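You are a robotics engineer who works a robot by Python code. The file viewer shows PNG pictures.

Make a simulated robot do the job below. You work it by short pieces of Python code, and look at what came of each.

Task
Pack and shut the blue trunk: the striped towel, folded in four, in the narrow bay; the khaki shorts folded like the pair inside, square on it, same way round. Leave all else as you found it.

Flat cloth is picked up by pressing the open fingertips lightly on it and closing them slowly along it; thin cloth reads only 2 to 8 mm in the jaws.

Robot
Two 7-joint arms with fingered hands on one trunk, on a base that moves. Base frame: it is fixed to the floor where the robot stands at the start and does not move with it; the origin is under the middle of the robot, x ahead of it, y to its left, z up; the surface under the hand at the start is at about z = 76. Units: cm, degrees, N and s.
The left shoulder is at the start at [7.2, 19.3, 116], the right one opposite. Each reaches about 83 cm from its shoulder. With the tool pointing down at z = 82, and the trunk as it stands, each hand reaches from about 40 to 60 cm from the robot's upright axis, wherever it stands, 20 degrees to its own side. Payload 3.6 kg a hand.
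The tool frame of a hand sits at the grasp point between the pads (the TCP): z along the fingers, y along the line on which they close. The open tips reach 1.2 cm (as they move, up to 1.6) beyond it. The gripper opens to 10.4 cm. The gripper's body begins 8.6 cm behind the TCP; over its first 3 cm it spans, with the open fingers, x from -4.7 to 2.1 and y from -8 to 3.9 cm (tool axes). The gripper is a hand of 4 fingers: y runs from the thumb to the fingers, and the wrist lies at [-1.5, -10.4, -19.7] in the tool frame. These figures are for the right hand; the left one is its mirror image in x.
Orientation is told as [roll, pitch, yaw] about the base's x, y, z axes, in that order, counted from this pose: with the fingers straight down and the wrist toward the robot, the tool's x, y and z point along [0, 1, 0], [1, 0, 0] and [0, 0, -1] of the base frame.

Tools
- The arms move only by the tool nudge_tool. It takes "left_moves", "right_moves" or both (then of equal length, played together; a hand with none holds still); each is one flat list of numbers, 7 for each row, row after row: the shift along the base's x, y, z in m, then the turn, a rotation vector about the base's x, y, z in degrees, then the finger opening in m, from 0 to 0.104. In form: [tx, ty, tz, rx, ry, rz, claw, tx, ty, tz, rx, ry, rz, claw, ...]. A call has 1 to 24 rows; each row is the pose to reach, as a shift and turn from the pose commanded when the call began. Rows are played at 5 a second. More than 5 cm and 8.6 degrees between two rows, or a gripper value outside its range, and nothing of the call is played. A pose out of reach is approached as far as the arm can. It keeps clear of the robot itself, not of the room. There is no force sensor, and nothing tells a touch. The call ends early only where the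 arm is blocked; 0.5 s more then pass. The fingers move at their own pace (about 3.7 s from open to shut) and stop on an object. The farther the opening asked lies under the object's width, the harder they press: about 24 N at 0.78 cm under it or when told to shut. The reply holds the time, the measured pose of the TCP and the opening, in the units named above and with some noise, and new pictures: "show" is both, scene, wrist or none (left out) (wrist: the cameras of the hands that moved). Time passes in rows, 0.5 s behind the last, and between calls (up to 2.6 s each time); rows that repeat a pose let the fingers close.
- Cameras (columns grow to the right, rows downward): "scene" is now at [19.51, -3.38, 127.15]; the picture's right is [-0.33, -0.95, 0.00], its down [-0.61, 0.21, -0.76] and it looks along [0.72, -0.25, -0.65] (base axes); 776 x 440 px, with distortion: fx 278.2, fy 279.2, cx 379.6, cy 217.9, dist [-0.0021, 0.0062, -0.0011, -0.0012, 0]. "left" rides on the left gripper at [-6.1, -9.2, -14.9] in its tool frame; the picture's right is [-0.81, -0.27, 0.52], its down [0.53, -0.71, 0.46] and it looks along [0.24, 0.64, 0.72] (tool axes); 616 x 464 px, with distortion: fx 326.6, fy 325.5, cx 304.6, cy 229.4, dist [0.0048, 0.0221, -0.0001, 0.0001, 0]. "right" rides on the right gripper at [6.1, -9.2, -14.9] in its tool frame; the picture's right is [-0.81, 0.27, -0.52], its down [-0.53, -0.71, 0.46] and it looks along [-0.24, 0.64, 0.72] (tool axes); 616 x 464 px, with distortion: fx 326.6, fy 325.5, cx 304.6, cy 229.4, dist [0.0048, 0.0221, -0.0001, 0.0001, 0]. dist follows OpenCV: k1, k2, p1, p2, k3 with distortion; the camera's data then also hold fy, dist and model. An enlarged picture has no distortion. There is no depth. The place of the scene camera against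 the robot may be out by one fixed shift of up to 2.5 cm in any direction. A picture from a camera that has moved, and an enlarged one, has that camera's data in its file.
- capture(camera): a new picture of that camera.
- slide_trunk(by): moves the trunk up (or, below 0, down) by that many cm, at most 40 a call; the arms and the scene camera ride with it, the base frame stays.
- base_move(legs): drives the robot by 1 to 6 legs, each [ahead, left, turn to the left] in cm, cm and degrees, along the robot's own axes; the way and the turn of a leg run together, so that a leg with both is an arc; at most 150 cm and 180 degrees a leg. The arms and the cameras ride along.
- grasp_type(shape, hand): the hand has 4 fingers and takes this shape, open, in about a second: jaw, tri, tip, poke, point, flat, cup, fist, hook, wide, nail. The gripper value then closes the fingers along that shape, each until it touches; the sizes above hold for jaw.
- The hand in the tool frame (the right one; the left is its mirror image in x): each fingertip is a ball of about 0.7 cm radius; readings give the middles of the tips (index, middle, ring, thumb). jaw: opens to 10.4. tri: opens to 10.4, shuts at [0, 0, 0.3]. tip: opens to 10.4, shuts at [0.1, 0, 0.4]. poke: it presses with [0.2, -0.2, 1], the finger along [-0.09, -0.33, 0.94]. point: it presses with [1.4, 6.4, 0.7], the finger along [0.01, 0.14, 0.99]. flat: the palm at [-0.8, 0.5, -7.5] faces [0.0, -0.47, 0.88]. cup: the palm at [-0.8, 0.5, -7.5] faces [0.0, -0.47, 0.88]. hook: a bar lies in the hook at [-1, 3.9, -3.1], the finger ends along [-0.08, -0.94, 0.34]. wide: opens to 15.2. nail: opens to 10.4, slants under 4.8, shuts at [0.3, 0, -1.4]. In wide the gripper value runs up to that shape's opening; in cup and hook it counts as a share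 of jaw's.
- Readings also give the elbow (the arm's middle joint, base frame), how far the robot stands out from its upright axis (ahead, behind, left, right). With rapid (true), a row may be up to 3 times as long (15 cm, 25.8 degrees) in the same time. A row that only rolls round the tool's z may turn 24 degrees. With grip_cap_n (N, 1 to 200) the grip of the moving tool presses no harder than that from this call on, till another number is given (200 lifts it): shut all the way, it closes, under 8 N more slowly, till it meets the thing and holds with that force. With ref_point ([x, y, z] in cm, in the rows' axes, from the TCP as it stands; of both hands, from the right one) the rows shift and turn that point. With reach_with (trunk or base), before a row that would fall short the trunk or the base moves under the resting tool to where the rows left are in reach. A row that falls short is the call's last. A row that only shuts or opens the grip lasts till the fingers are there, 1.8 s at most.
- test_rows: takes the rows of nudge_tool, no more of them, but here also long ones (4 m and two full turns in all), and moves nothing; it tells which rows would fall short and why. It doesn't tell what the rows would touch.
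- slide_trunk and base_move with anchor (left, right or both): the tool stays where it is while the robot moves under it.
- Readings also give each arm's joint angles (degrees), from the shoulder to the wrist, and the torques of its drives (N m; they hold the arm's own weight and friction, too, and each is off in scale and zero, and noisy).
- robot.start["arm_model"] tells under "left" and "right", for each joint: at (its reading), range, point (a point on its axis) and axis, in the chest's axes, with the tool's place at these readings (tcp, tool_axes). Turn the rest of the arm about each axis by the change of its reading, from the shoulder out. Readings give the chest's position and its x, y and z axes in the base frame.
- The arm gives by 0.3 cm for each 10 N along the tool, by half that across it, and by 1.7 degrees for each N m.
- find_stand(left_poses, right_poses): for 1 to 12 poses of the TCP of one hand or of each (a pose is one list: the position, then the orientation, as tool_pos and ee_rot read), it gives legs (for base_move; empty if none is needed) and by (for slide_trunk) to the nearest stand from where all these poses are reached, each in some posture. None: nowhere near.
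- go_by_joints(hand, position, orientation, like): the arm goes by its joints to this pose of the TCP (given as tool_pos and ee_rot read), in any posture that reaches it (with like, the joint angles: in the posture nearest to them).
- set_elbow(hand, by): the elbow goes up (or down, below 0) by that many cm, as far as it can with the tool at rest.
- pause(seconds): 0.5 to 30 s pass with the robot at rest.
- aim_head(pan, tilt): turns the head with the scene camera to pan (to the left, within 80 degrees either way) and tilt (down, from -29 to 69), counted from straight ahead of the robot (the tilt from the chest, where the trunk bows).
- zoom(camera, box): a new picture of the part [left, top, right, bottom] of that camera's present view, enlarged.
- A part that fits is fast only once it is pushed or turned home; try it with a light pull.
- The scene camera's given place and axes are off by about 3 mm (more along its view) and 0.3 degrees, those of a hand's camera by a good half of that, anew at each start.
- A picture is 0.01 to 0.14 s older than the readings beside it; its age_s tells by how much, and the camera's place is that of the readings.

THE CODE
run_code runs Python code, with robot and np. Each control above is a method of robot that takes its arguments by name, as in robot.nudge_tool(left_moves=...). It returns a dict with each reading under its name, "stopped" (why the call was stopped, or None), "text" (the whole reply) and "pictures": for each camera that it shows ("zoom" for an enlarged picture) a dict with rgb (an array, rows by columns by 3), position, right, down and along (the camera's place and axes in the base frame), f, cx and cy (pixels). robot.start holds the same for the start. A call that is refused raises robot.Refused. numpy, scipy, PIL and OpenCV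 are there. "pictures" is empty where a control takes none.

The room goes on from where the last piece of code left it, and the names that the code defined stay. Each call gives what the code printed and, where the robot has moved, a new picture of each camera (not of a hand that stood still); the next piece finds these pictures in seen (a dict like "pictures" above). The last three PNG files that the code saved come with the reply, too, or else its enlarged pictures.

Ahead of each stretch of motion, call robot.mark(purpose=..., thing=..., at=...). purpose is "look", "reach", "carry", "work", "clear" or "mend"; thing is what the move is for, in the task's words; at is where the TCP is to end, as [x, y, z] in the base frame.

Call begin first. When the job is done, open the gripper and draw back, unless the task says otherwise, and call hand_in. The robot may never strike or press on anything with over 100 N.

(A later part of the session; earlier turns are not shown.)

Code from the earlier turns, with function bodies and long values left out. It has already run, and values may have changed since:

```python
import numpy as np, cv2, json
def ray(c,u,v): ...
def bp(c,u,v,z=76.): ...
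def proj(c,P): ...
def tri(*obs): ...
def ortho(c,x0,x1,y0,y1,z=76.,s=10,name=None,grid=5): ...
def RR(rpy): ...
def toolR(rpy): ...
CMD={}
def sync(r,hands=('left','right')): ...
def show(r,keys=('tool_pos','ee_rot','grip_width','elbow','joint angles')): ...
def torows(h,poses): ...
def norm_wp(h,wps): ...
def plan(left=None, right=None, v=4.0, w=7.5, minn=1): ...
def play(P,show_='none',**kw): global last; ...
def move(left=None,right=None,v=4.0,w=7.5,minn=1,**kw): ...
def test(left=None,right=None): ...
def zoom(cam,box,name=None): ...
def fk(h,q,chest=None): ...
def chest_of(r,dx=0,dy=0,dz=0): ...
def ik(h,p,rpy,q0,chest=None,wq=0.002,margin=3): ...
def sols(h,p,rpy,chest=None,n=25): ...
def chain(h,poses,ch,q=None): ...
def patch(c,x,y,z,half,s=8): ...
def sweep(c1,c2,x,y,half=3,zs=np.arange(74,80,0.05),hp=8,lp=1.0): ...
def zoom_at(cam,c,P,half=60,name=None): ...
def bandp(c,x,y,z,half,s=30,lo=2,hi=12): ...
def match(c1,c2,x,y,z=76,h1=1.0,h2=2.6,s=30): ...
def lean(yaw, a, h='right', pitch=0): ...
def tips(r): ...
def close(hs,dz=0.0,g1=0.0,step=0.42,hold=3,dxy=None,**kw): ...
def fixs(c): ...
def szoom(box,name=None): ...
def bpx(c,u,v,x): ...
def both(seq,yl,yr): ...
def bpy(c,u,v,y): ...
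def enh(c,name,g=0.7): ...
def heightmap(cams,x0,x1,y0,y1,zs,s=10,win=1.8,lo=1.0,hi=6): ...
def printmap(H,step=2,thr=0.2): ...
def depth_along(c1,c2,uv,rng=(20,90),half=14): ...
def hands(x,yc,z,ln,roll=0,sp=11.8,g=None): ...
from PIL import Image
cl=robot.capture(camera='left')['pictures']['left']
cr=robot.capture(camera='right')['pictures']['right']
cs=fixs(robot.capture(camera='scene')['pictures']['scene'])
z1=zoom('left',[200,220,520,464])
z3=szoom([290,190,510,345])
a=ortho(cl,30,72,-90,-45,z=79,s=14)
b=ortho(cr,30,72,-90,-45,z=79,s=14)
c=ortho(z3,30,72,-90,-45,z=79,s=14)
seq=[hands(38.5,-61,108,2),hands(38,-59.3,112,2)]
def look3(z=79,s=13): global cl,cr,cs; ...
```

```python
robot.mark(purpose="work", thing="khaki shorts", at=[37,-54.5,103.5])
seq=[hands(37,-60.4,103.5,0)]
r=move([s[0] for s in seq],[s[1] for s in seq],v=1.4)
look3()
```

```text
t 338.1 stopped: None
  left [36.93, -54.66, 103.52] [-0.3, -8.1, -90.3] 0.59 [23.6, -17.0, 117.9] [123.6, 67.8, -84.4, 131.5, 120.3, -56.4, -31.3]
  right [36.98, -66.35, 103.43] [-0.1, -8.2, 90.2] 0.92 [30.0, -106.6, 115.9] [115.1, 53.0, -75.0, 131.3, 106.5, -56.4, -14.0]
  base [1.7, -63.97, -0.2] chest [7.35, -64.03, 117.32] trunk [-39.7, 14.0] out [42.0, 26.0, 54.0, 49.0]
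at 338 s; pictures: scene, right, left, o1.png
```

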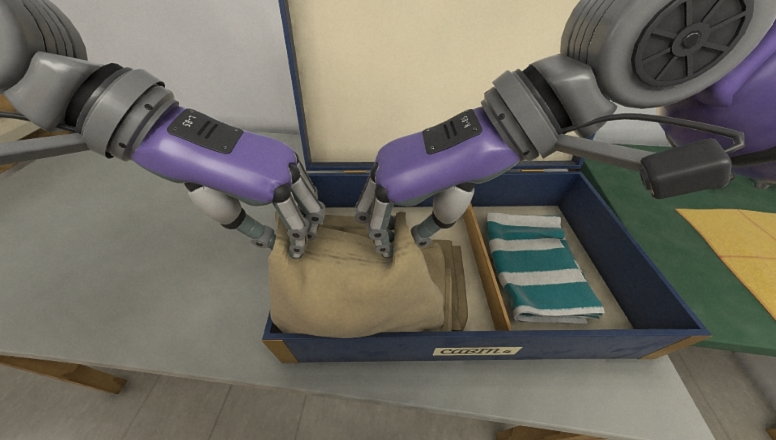

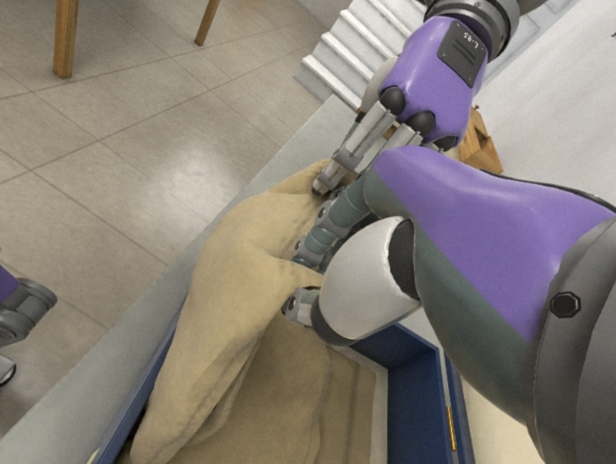

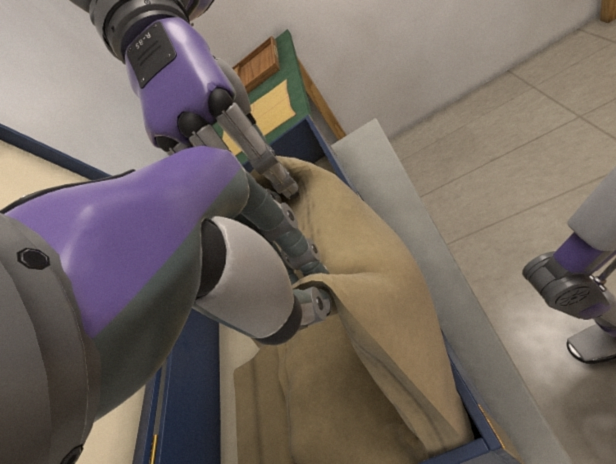

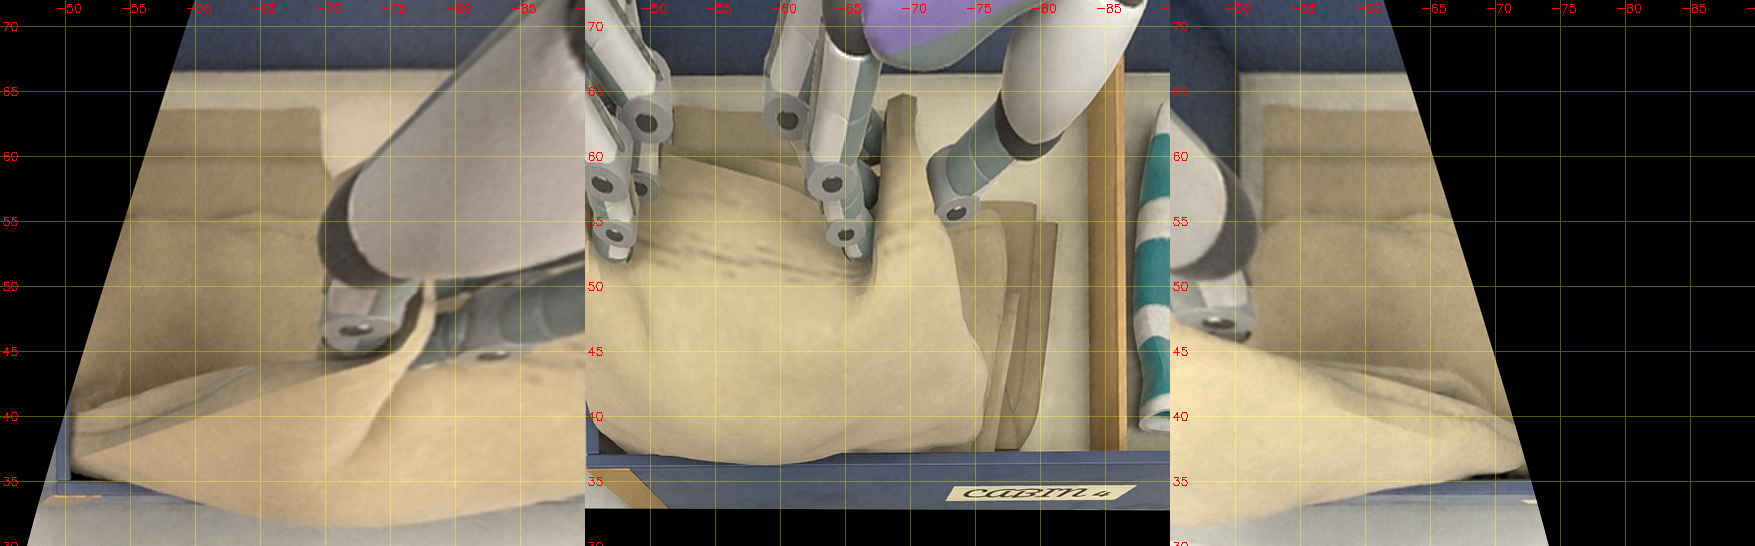

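```python
robot.mark(purpose="work", thing="khaki shorts", at=[60,-55.3,86])
seq=[hands(40,-63,103.5,0,2),hands(46,-64,100,0,6),hands(53,-63.3,94,0,11),hands(59.5,-61.3,86.5,0,16)]
r=move([s[0] for s in seq],[s[1] for s in seq],v=1.6)
look3()
enh(cs,'z1.png')
```

```text
t 343.1 stopped: None
  left [59.44, -55.55, 86.51] [0.1, 8.1, -89.9] 0.53 [37.5, -31.8, 112.6] [111.7, 30.1, -95.0, 69.9, 111.7, -62.4, -57.4]
  right [59.42, -67.28, 86.47] [0.2, -23.9, 89.9] 0.92 [34.7, -96.4, 103.9] [90.8, 29.5, -68.2, 62.4, 125.1, -62.4, -79.3]
  base [1.7, -63.97, -0.2] chest [7.34, -64.03, 117.21] trunk [-39.7, 14.0] out [64.0, 26.0, 39.0, 40.0]
at 343 s; pictures: scene, right, left, o1.png, z1.png
```

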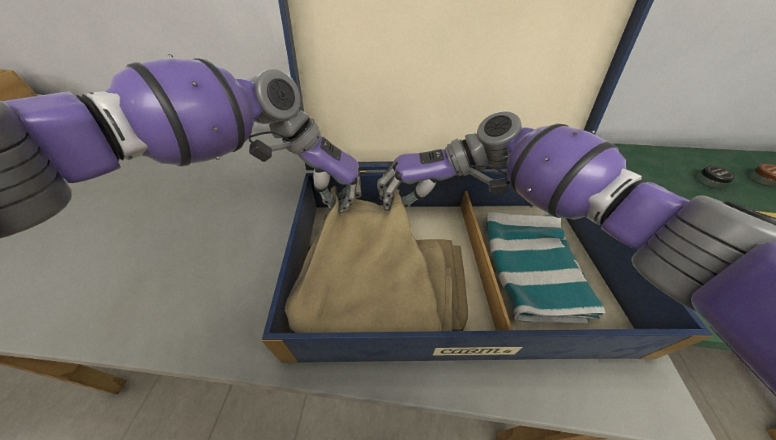

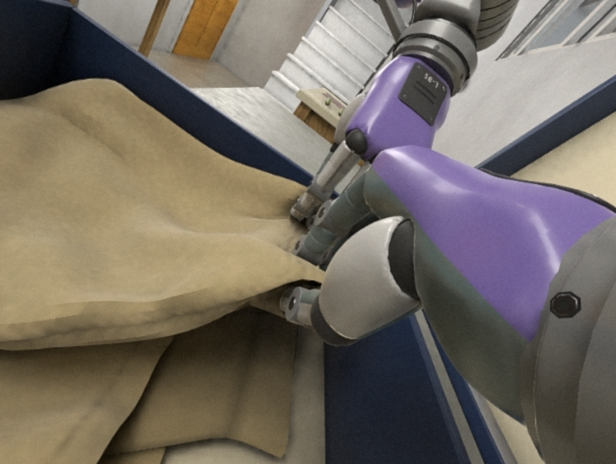

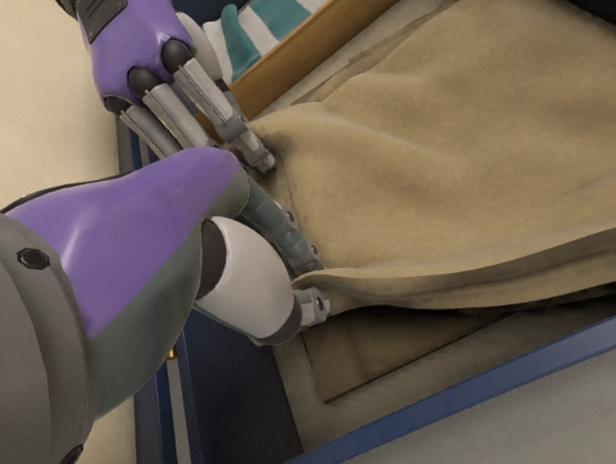

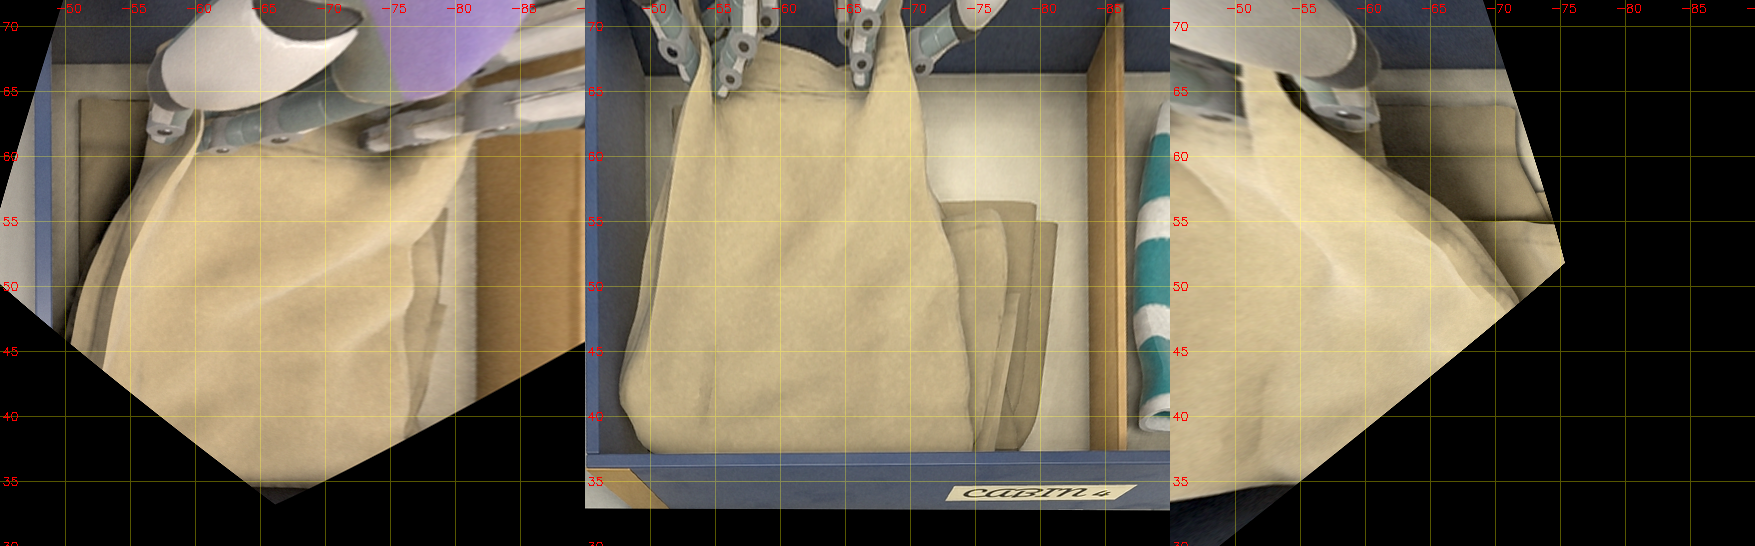

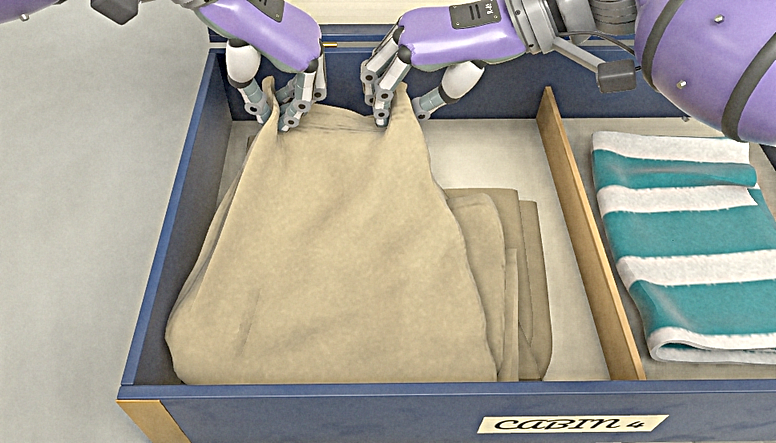

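```python
z1=zoom('left',[250,210,430,345]); enh(z1,'z1.png')
z2=zoom('right',[220,170,400,345]); enh(z2,'z2.png')
z3=szoom([305,165,425,235]); enh(z3,'z3.png')
```

```text
at 343 s; pictures: z1.png, z2.png, z3.png
```

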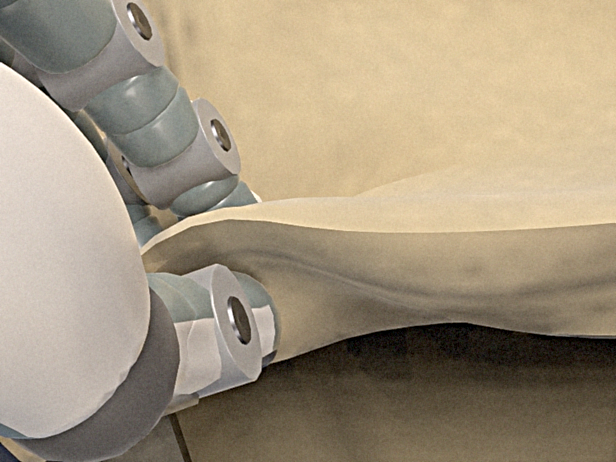

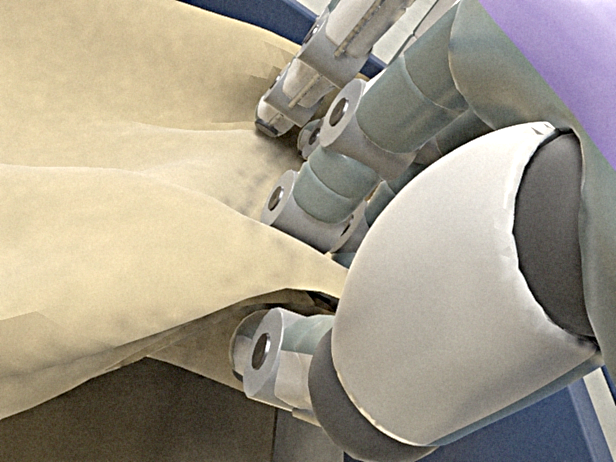

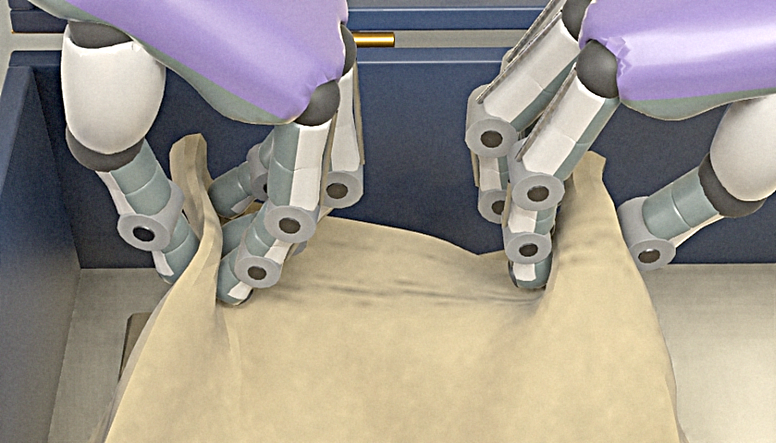

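```python
seq=[hands(54,-62,98,8,9),hands(54,-62.8,111,28,2),hands(57.5,-63.2,120.5,46,0)]
robot.mark(purpose="mend", thing="khaki shorts", at=[57.5,-57.3,120.5])
r=move([s[0] for s in seq],[s[1] for s in seq],v=[2.2,2.2,1.6])
look3()
enh(cs,'z1.png')
```

```text
t 347.4 stopped: None
  left [57.5, -57.39, 120.52] [46.4, -5.4, -95.8] 0.48 [30.0, -22.4, 123.4] [135.7, 50.9, -78.4, 106.8, 101.3, -50.0, -48.0]
  right [57.5, -69.19, 120.49] [-46.1, -5.4, 96.0] 0.92 [31.8, -104.2, 121.2] [128.0, 46.6, -68.3, 106.2, 95.4, -55.6, -45.1]
  base [1.7, -63.96, -0.2] chest [7.35, -64.02, 117.29] trunk [-39.7, 14.0] out [59.0, 26.0, 49.0, 47.0]
at 348 s; pictures: scene, right, left, o1.png, z1.png
```

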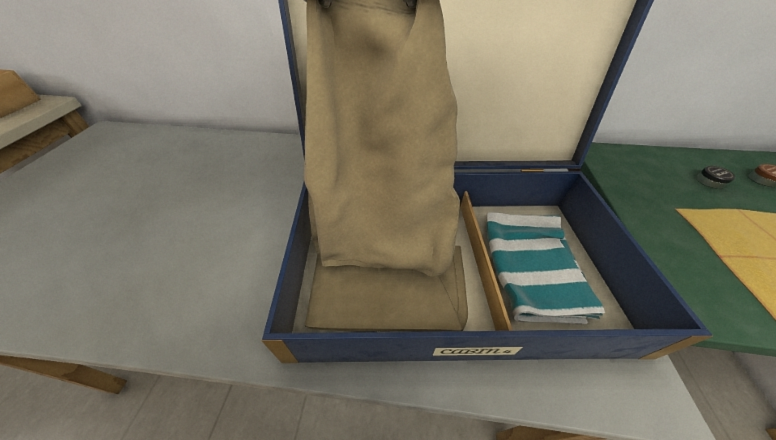

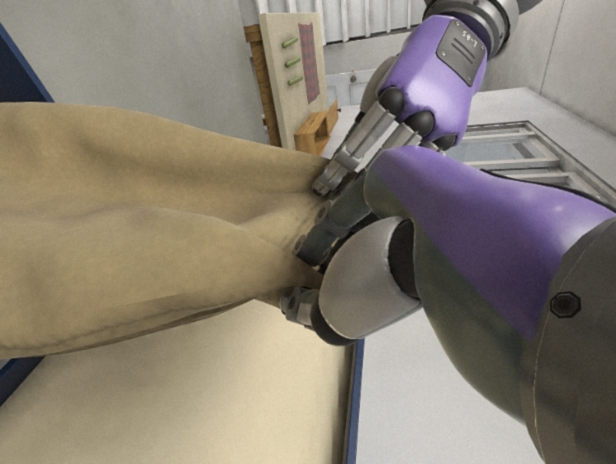

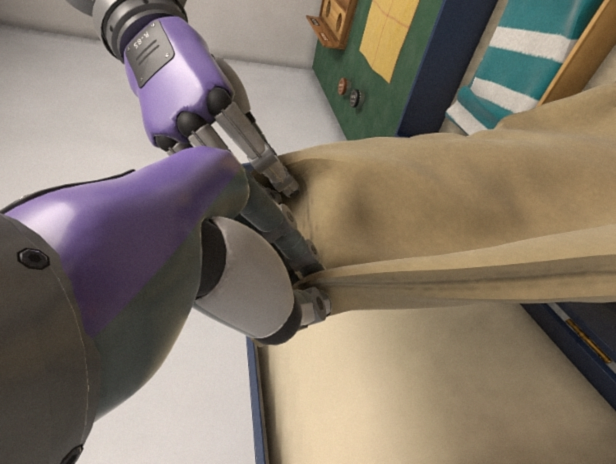

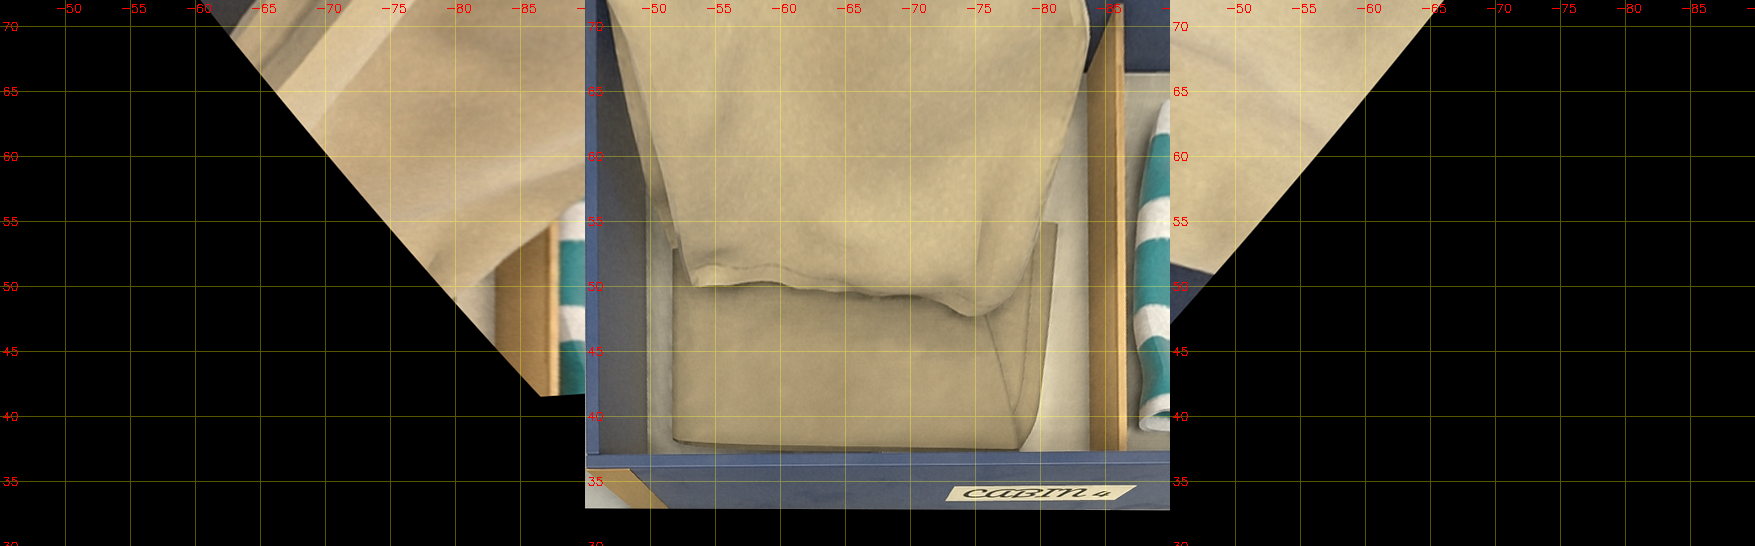

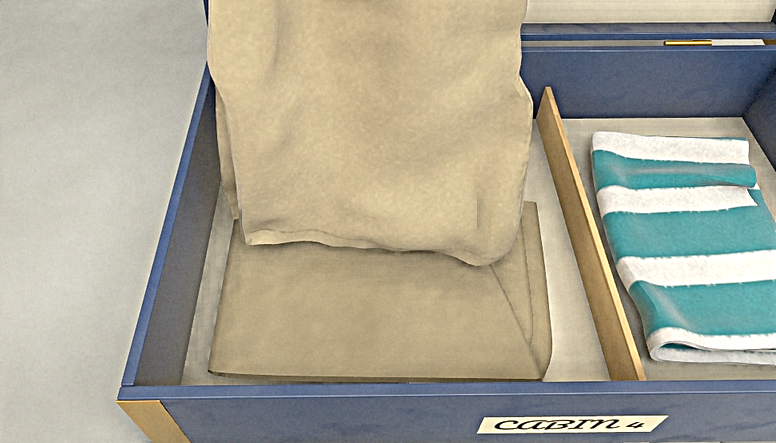

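```python
seq=[hands(59,-65,124.5,52),hands(61.5,-67,124.8,55),hands(61.5,-67.2,123,54),hands(57.5,-66.8,120,45),hands(52.5,-65.3,116.6,34),hands(45,-63.5,112.5,17),hands(40,-62.7,110.3,4)]
robot.mark(purpose="work", thing="khaki shorts", at=[40,-56.8,110.3])
r=move([s[0] for s in seq],[s[1] for s in seq],v=[1.6,1.0,0.7,1.4,1.5,1.5,1.4])
look3()
enh(cs,'z1.png')
```

```text
t 354.6 stopped: None
  left [39.93, -56.92, 110.22] [4.0, -8.0, -90.7] 0.48 [26.7, -19.2, 121.2] [133.5, 60.1, -82.4, 124.2, 123.8, -59.9, -27.5]
  right [39.96, -68.72, 110.27] [-3.8, -8.2, 90.3] 0.9 [29.4, -107.0, 118.8] [123.0, 53.9, -70.0, 123.8, 116.4, -63.7, -19.6]
  base [1.7, -63.96, -0.2] chest [7.37, -64.02, 117.17] trunk [-39.7, 14.0] out [43.0, 26.0, 51.0, 50.0]
at 355 s; pictures: scene, right, left, o1.png, z1.png
```

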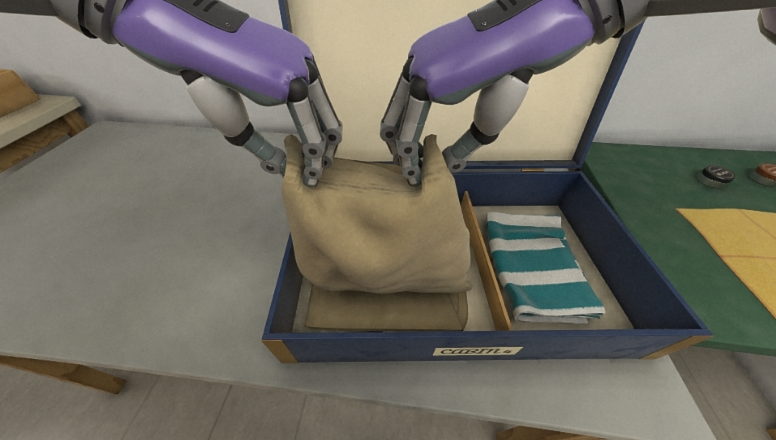

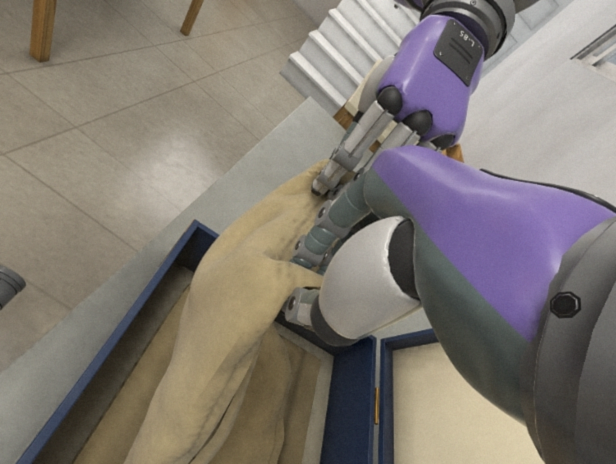

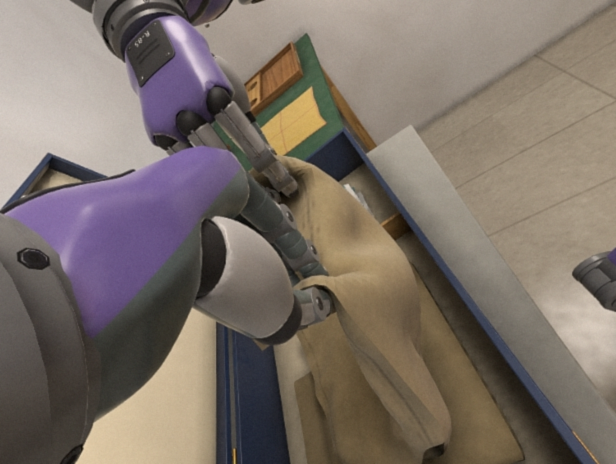

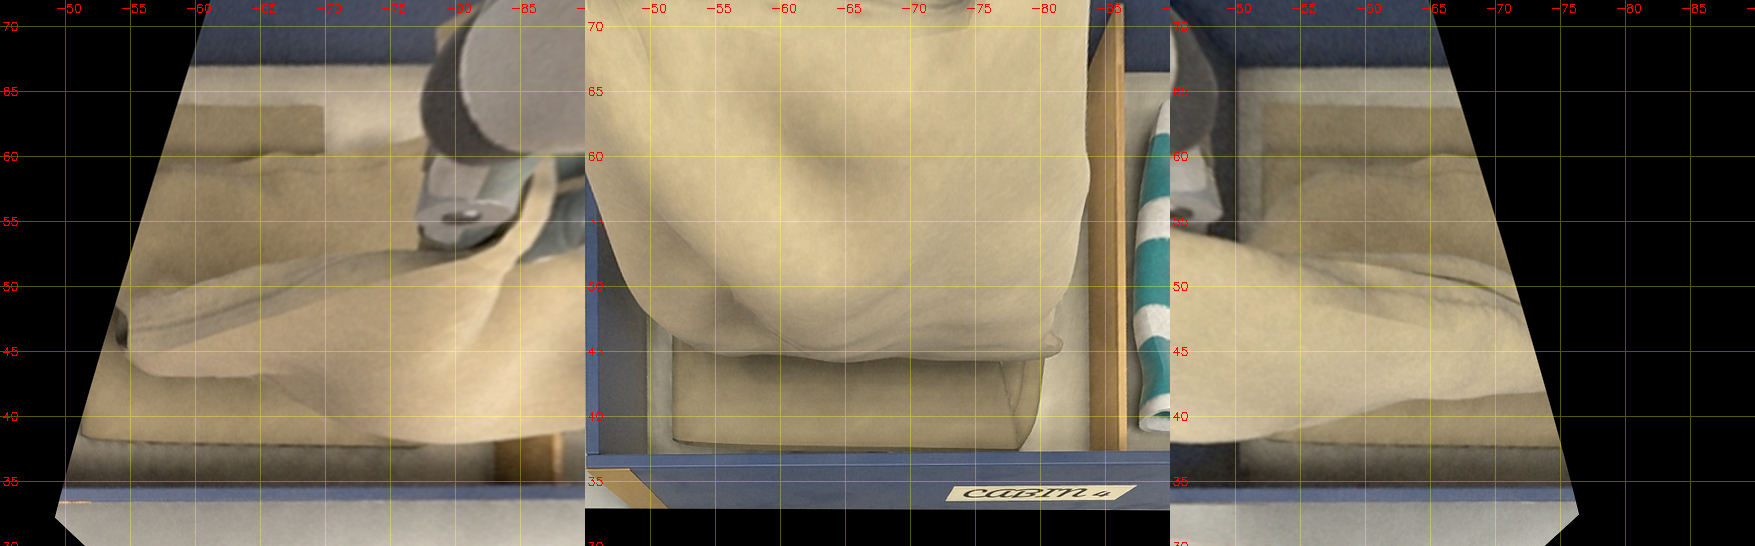

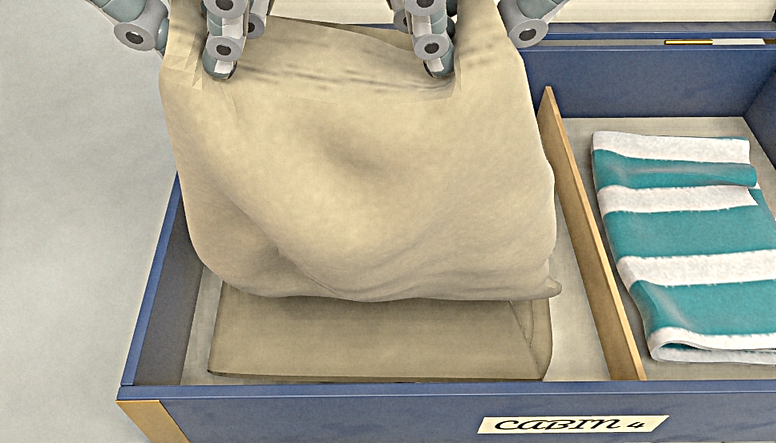

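```python
seq=[hands(38.7,-62.6,111.4,2),hands(38.5,-62.6,104.5,0)]
robot.mark(purpose="work", thing="khaki shorts", at=[38.5,-56.7,104.5])
r=move([s[0] for s in seq],[s[1] for s in seq],v=[0.45,1.2])
look3()
enh(cs,'z1.png')
```

```text
t 357.5 stopped: None
  left [38.48, -56.83, 104.53] [0.2, -8.1, -89.8] 0.48 [26.1, -18.5, 119.0] [127.2, 62.5, -86.6, 128.6, 119.6, -54.9, -28.1]
  right [38.47, -68.64, 104.53] [0.0, -8.0, 90.0] 0.9 [28.7, -107.7, 116.7] [117.7, 56.2, -75.7, 128.0, 112.7, -58.2, -20.5]
  base [1.7, -63.96, -0.2] chest [7.35, -64.03, 117.24] trunk [-39.7, 14.0] out [44.0, 26.0, 52.0, 50.0]
at 358 s; pictures: scene, right, left, o1.png, z1.png
```

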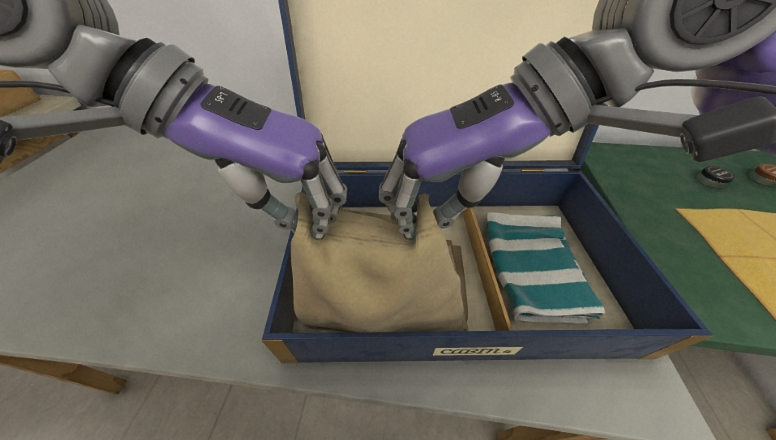

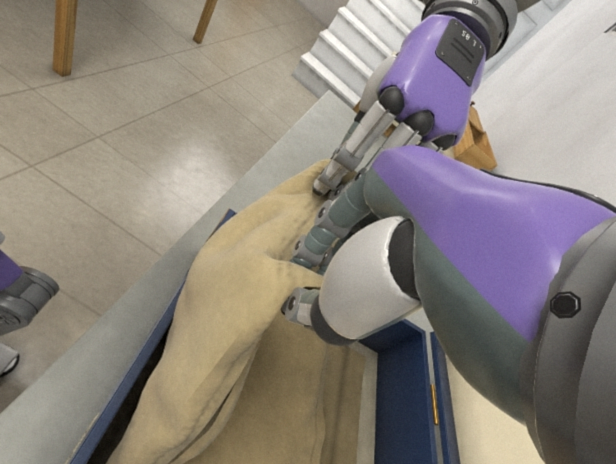

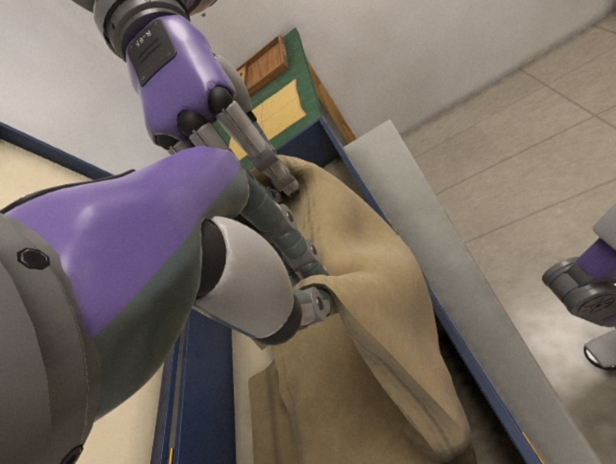

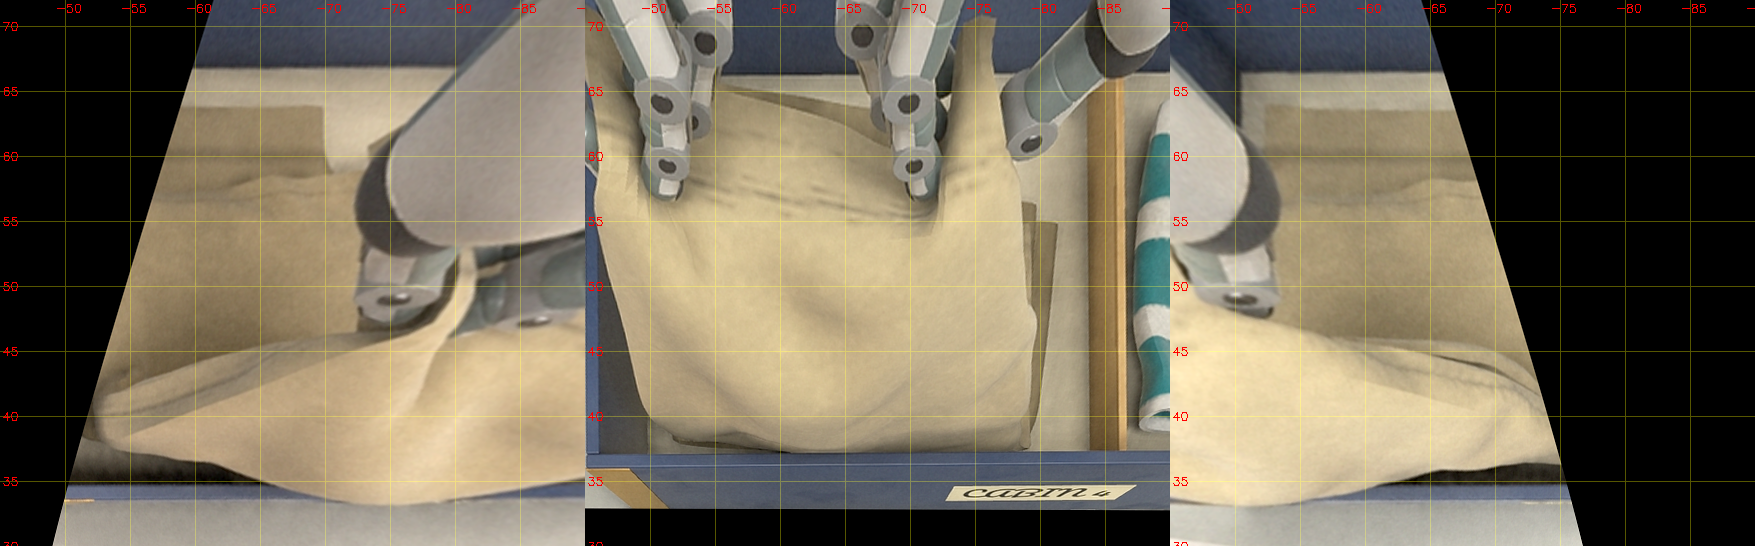

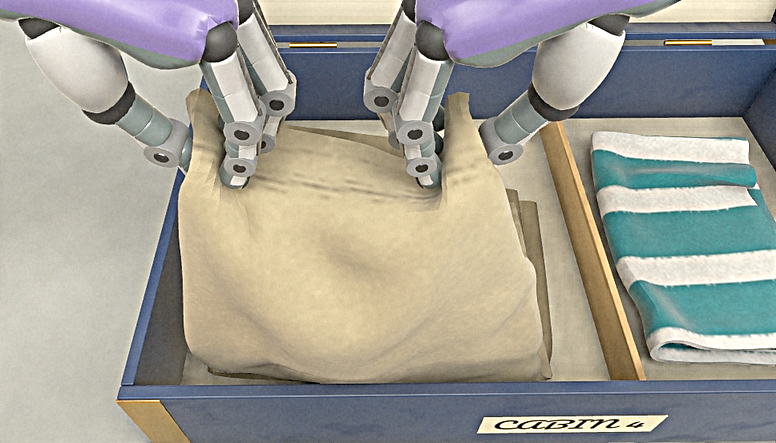

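```python
robot.mark(purpose="work", thing="khaki shorts", at=[61.5,-55.4,84])
seq=[hands(46,-63,100.5,0,5),hands(54,-62.6,94,0,11),hands(59.5,-61.8,87.5,0,15),hands(61.5,-61.3,84,0,16)]
r=move([s[0] for s in seq],[s[1] for s in seq],v=[1.8,1.8,1.6,1.2])
look3()
enh(cs,'z1.png'); tips(r)
```

```text
t 362.4 stopped: None
  left [61.47, -55.49, 83.96] [-0.1, 7.8, -90.2] 0.48 [38.2, -34.2, 111.1] [108.8, 25.2, -94.8, 59.0, 113.8, -63.1, -64.7]
  right [61.46, -67.28, 83.99] [0.2, -24.2, 90.0] 0.9 [35.9, -93.2, 103.6] [91.3, 23.2, -68.8, 48.4, 127.6, -66.0, -87.6]
  base [1.7, -63.96, -0.2] chest [7.35, -64.02, 117.29] trunk [-39.7, 14.0] out [66.0, 26.0, 37.0, 36.0]
left [[-0.59, 0.89, 0.41], [1.14, 0.87, 0.37], [2.82, 0.39, -0.02], [-0.15, -0.75, 0.2]] [17.81, 0.73, 5.83, -0.47, 0.0, 0.47, -0.04]
right [[0.68, 1.27, 0.42], [-1.03, 1.18, 0.27], [-2.79, 0.82, -0.01], [0.16, -0.54, 0.14]] [17.33, 2.19, 5.05, 1.79, 0.88, 0.0, 0.23]
at 362 s; pictures: scene, right, left, o1.png, z1.png
```

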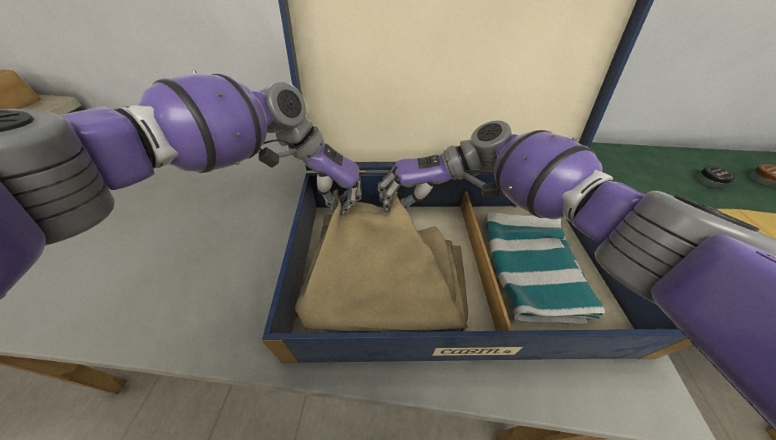

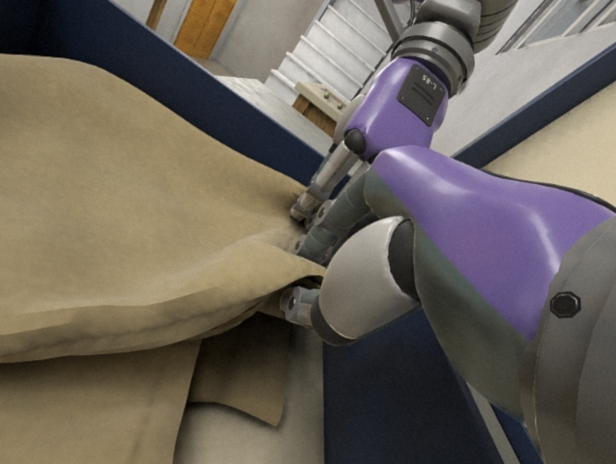

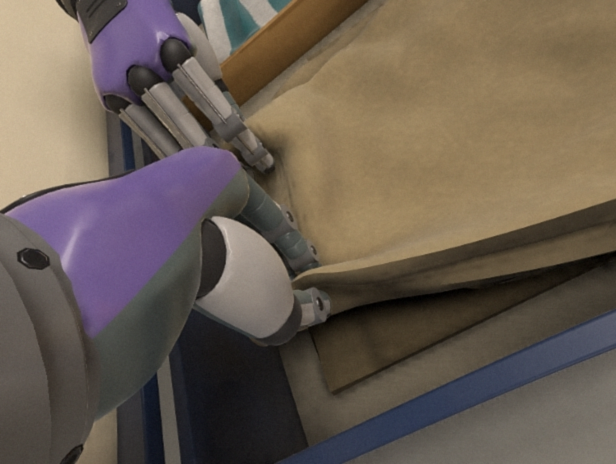

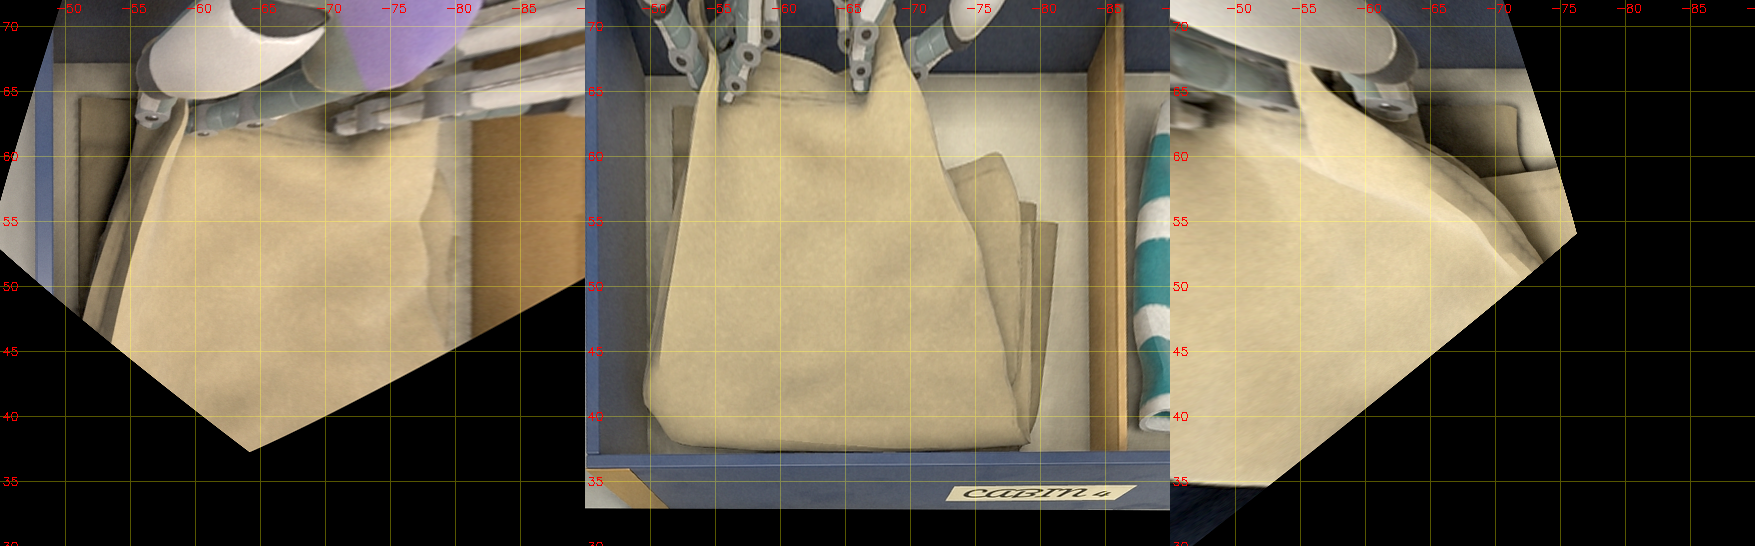

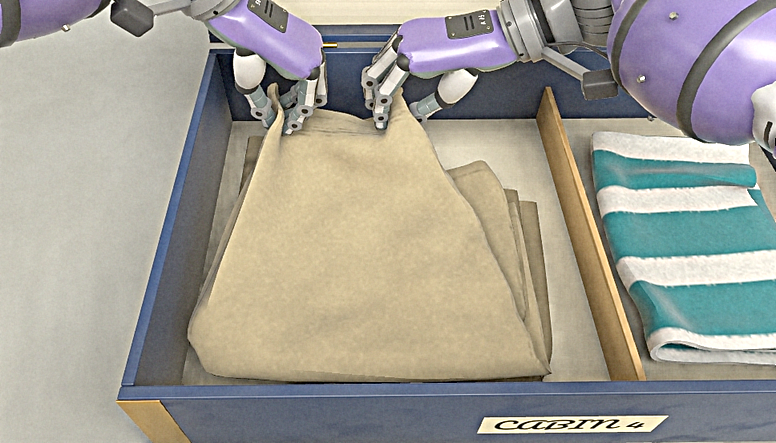

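```python
robot.mark(purpose="work", thing="khaki shorts", at=[62.2,-55.3,81.8])
L,R=hands(62.2,-61.2,81.8,0,16)
print(test([L],[R])['stopped'])
r=move([L],[R],v=0.8)
robot.mark(purpose="clear", thing="khaki shorts", at=[62,-72.5,81.6])
Rr=R[1]
r=move(right=[([62.2,-68.0,81.5],Rr,2.4),([62.1,-70.2,81.3],Rr,3.2),([62,-72.5,81.6],Rr,3.4)],v=[0.3,0.7,0.8])
look3(); enh(cs,'z1.png'); tips(r)
```

```text
every row is in reach
left fingertips at the last pose, as now bent (base frame): [[61.6, -56.2, 81.3], [63.3, -56.2, 81.3], [65.0, -55.8, 81.8], [62.1, -54.7, 81.7]]
right fingertips at the last pose, as now bent (base frame): [[61.5, -65.9, 81.9], [63.3, -66.0, 82.0], [65.0, -66.4, 82.1], [62.1, -67.6, 81.5]]
None
t 363.5 stopped: None
  left [62.18, -55.45, 81.8] [0.0, 7.8, -90.2] 0.48 [38.4, -35.6, 109.8] [106.2, 22.5, -93.8, 53.1, 113.7, -63.1, -68.4]
  right [62.16, -67.18, 81.77] [0.2, -24.2, 90.1] 0.9 [36.4, -90.7, 103.1] [90.7, 18.5, -67.7, 38.6, 127.6, -68.7, -93.1]
  base [1.7, -63.96, -0.2] chest [7.33, -64.02, 117.29] trunk [-39.7, 14.0] out [66.0, 26.0, 35.0, 34.0]
t 366.0 stopped: None
  left [62.19, -55.44, 81.81] [0.0, 7.9, -90.1] 0.45 [38.4, -35.6, 109.8] [106.2, 22.6, -93.9, 53.2, 113.7, -63.0, -68.3]
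  right [61.99, -72.62, 81.64] [0.1, -24.2, 90.0] 3.36 [35.8, -92.9, 103.2] [90.2, 22.5, -65.0, 36.3, 127.4, -74.3, -96.7]
  base [1.7, -63.97, -0.2] chest [7.32, -64.03, 117.29] trunk [-39.7, 14.0] out [66.0, 26.0, 35.0, 37.0]
left [[-0.59, 0.89, 0.41], [0.94, 0.91, 0.39], [2.82, 0.39, -0.02], [-0.15, -0.75, 0.2]] [17.92, 0.36, 5.47, -0.13, 0.34, 0.31, -0.06]
right [[0.48, 2.4, 0.42], [-1.03, 2.44, 0.43], [-2.79, 2.37, 0.04], [-0.07, -2.39, 0.32]] [17.38, 1.05, 3.79, 1.09, 1.09, -0.2, 0.12]
at 366 s; pictures: scene, right, left, o1.png, z1.png
```

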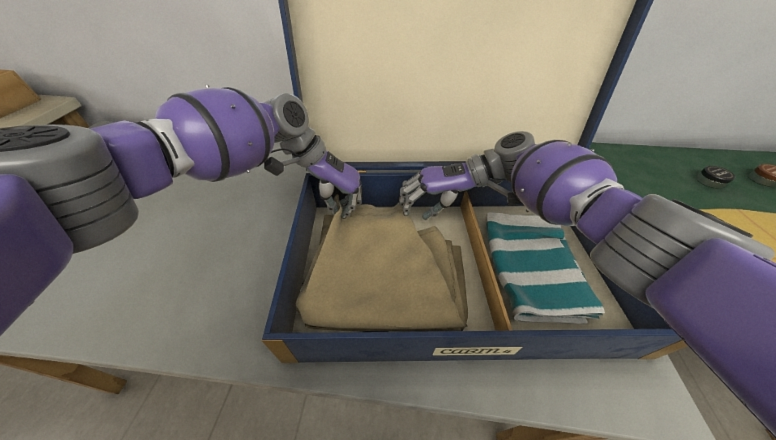

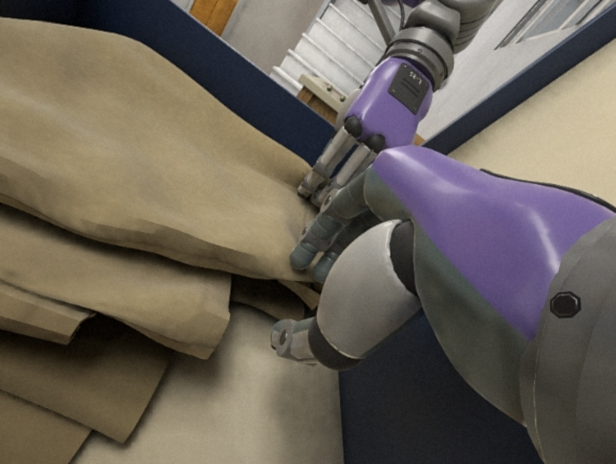

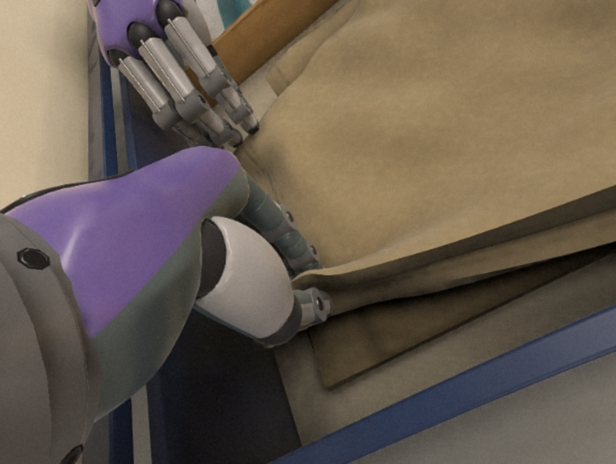

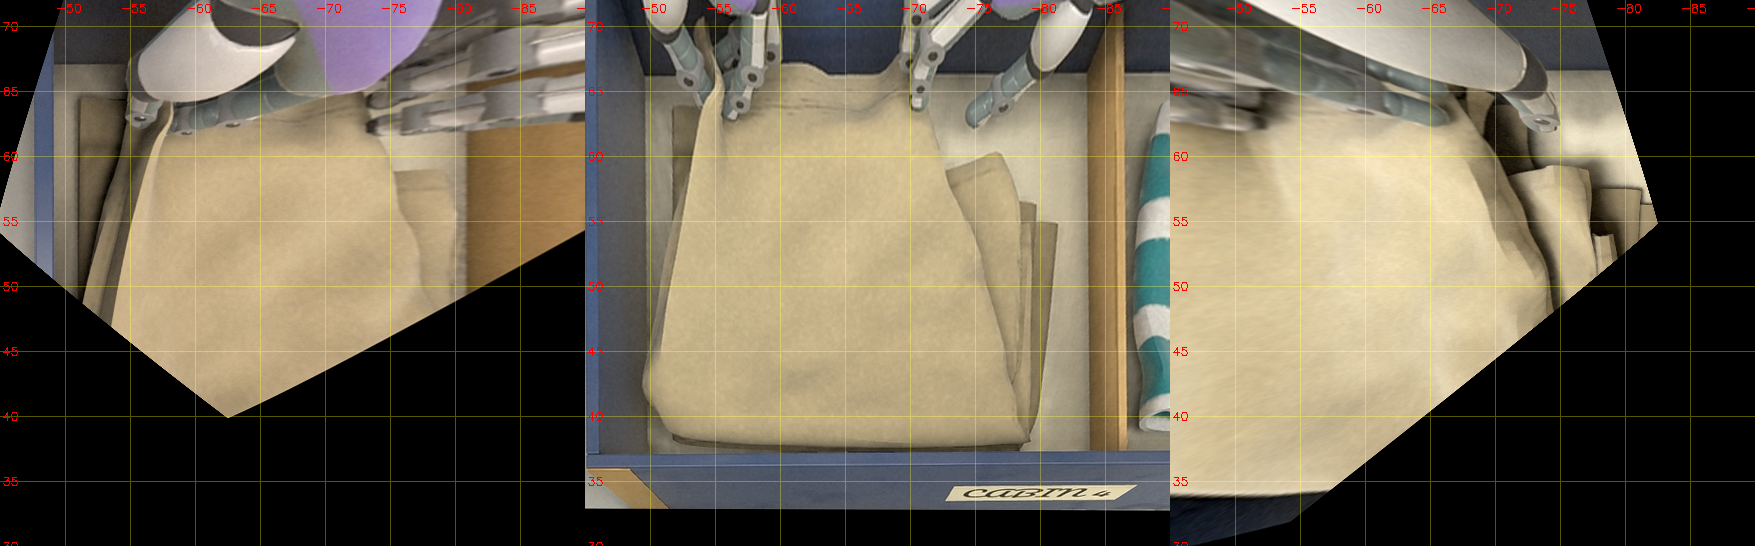

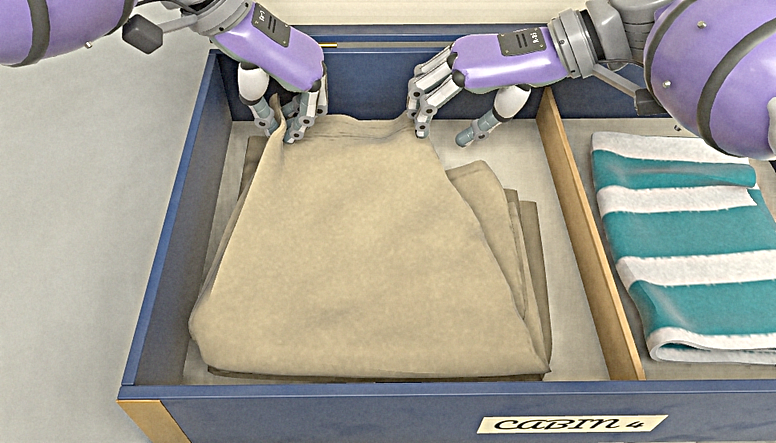

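```python
Rl=CMD['left'][1]; Rr=CMD['right'][1]
robot.mark(purpose="clear", thing="khaki shorts", at=[56,-49,97])
Ls=[([62.2,-54.8,81.8],Rl,2.6),([62.1,-54.2,83.5],Rl,3.0),([61.5,-52.5,88],Rl,3.2),([56,-49,97],lean(-90,0,'left',-3),3.2)]
Rs=[([61.8,-73.5,83],Rr,3.4),([61.5,-74.5,85],Rr,3.4),([60.5,-76,90],Rr,3.4),([55,-80,99],lean(90,10,'right',-14),3.4)]
r=move(Ls,Rs,v=[0.36,0.8,1.6,2.6])
look3(); enh(cs,'z1.png')
```

```text
t 369.9 stopped: None
  left [55.94, -49.09, 97.02] [0.3, -2.7, -90.0] 3.33 [32.2, -23.5, 115.81] [117.2, 48.4, -88.0, 83.4, 122.8, -68.9, -61.1]
  right [54.91, -80.1, 98.99] [-10.4, -13.8, 92.5] 3.36 [27.9, -107.9, 111.6] [101.2, 56.4, -66.5, 91.8, 121.5, -66.0, -68.1]
  base [1.7, -63.96, -0.2] chest [7.33, -64.03, 117.22] trunk [-39.7, 14.0] out [60.0, 26.0, 47.0, 51.0]
at 370 s; pictures: scene, right, left, o1.png, z1.png
```

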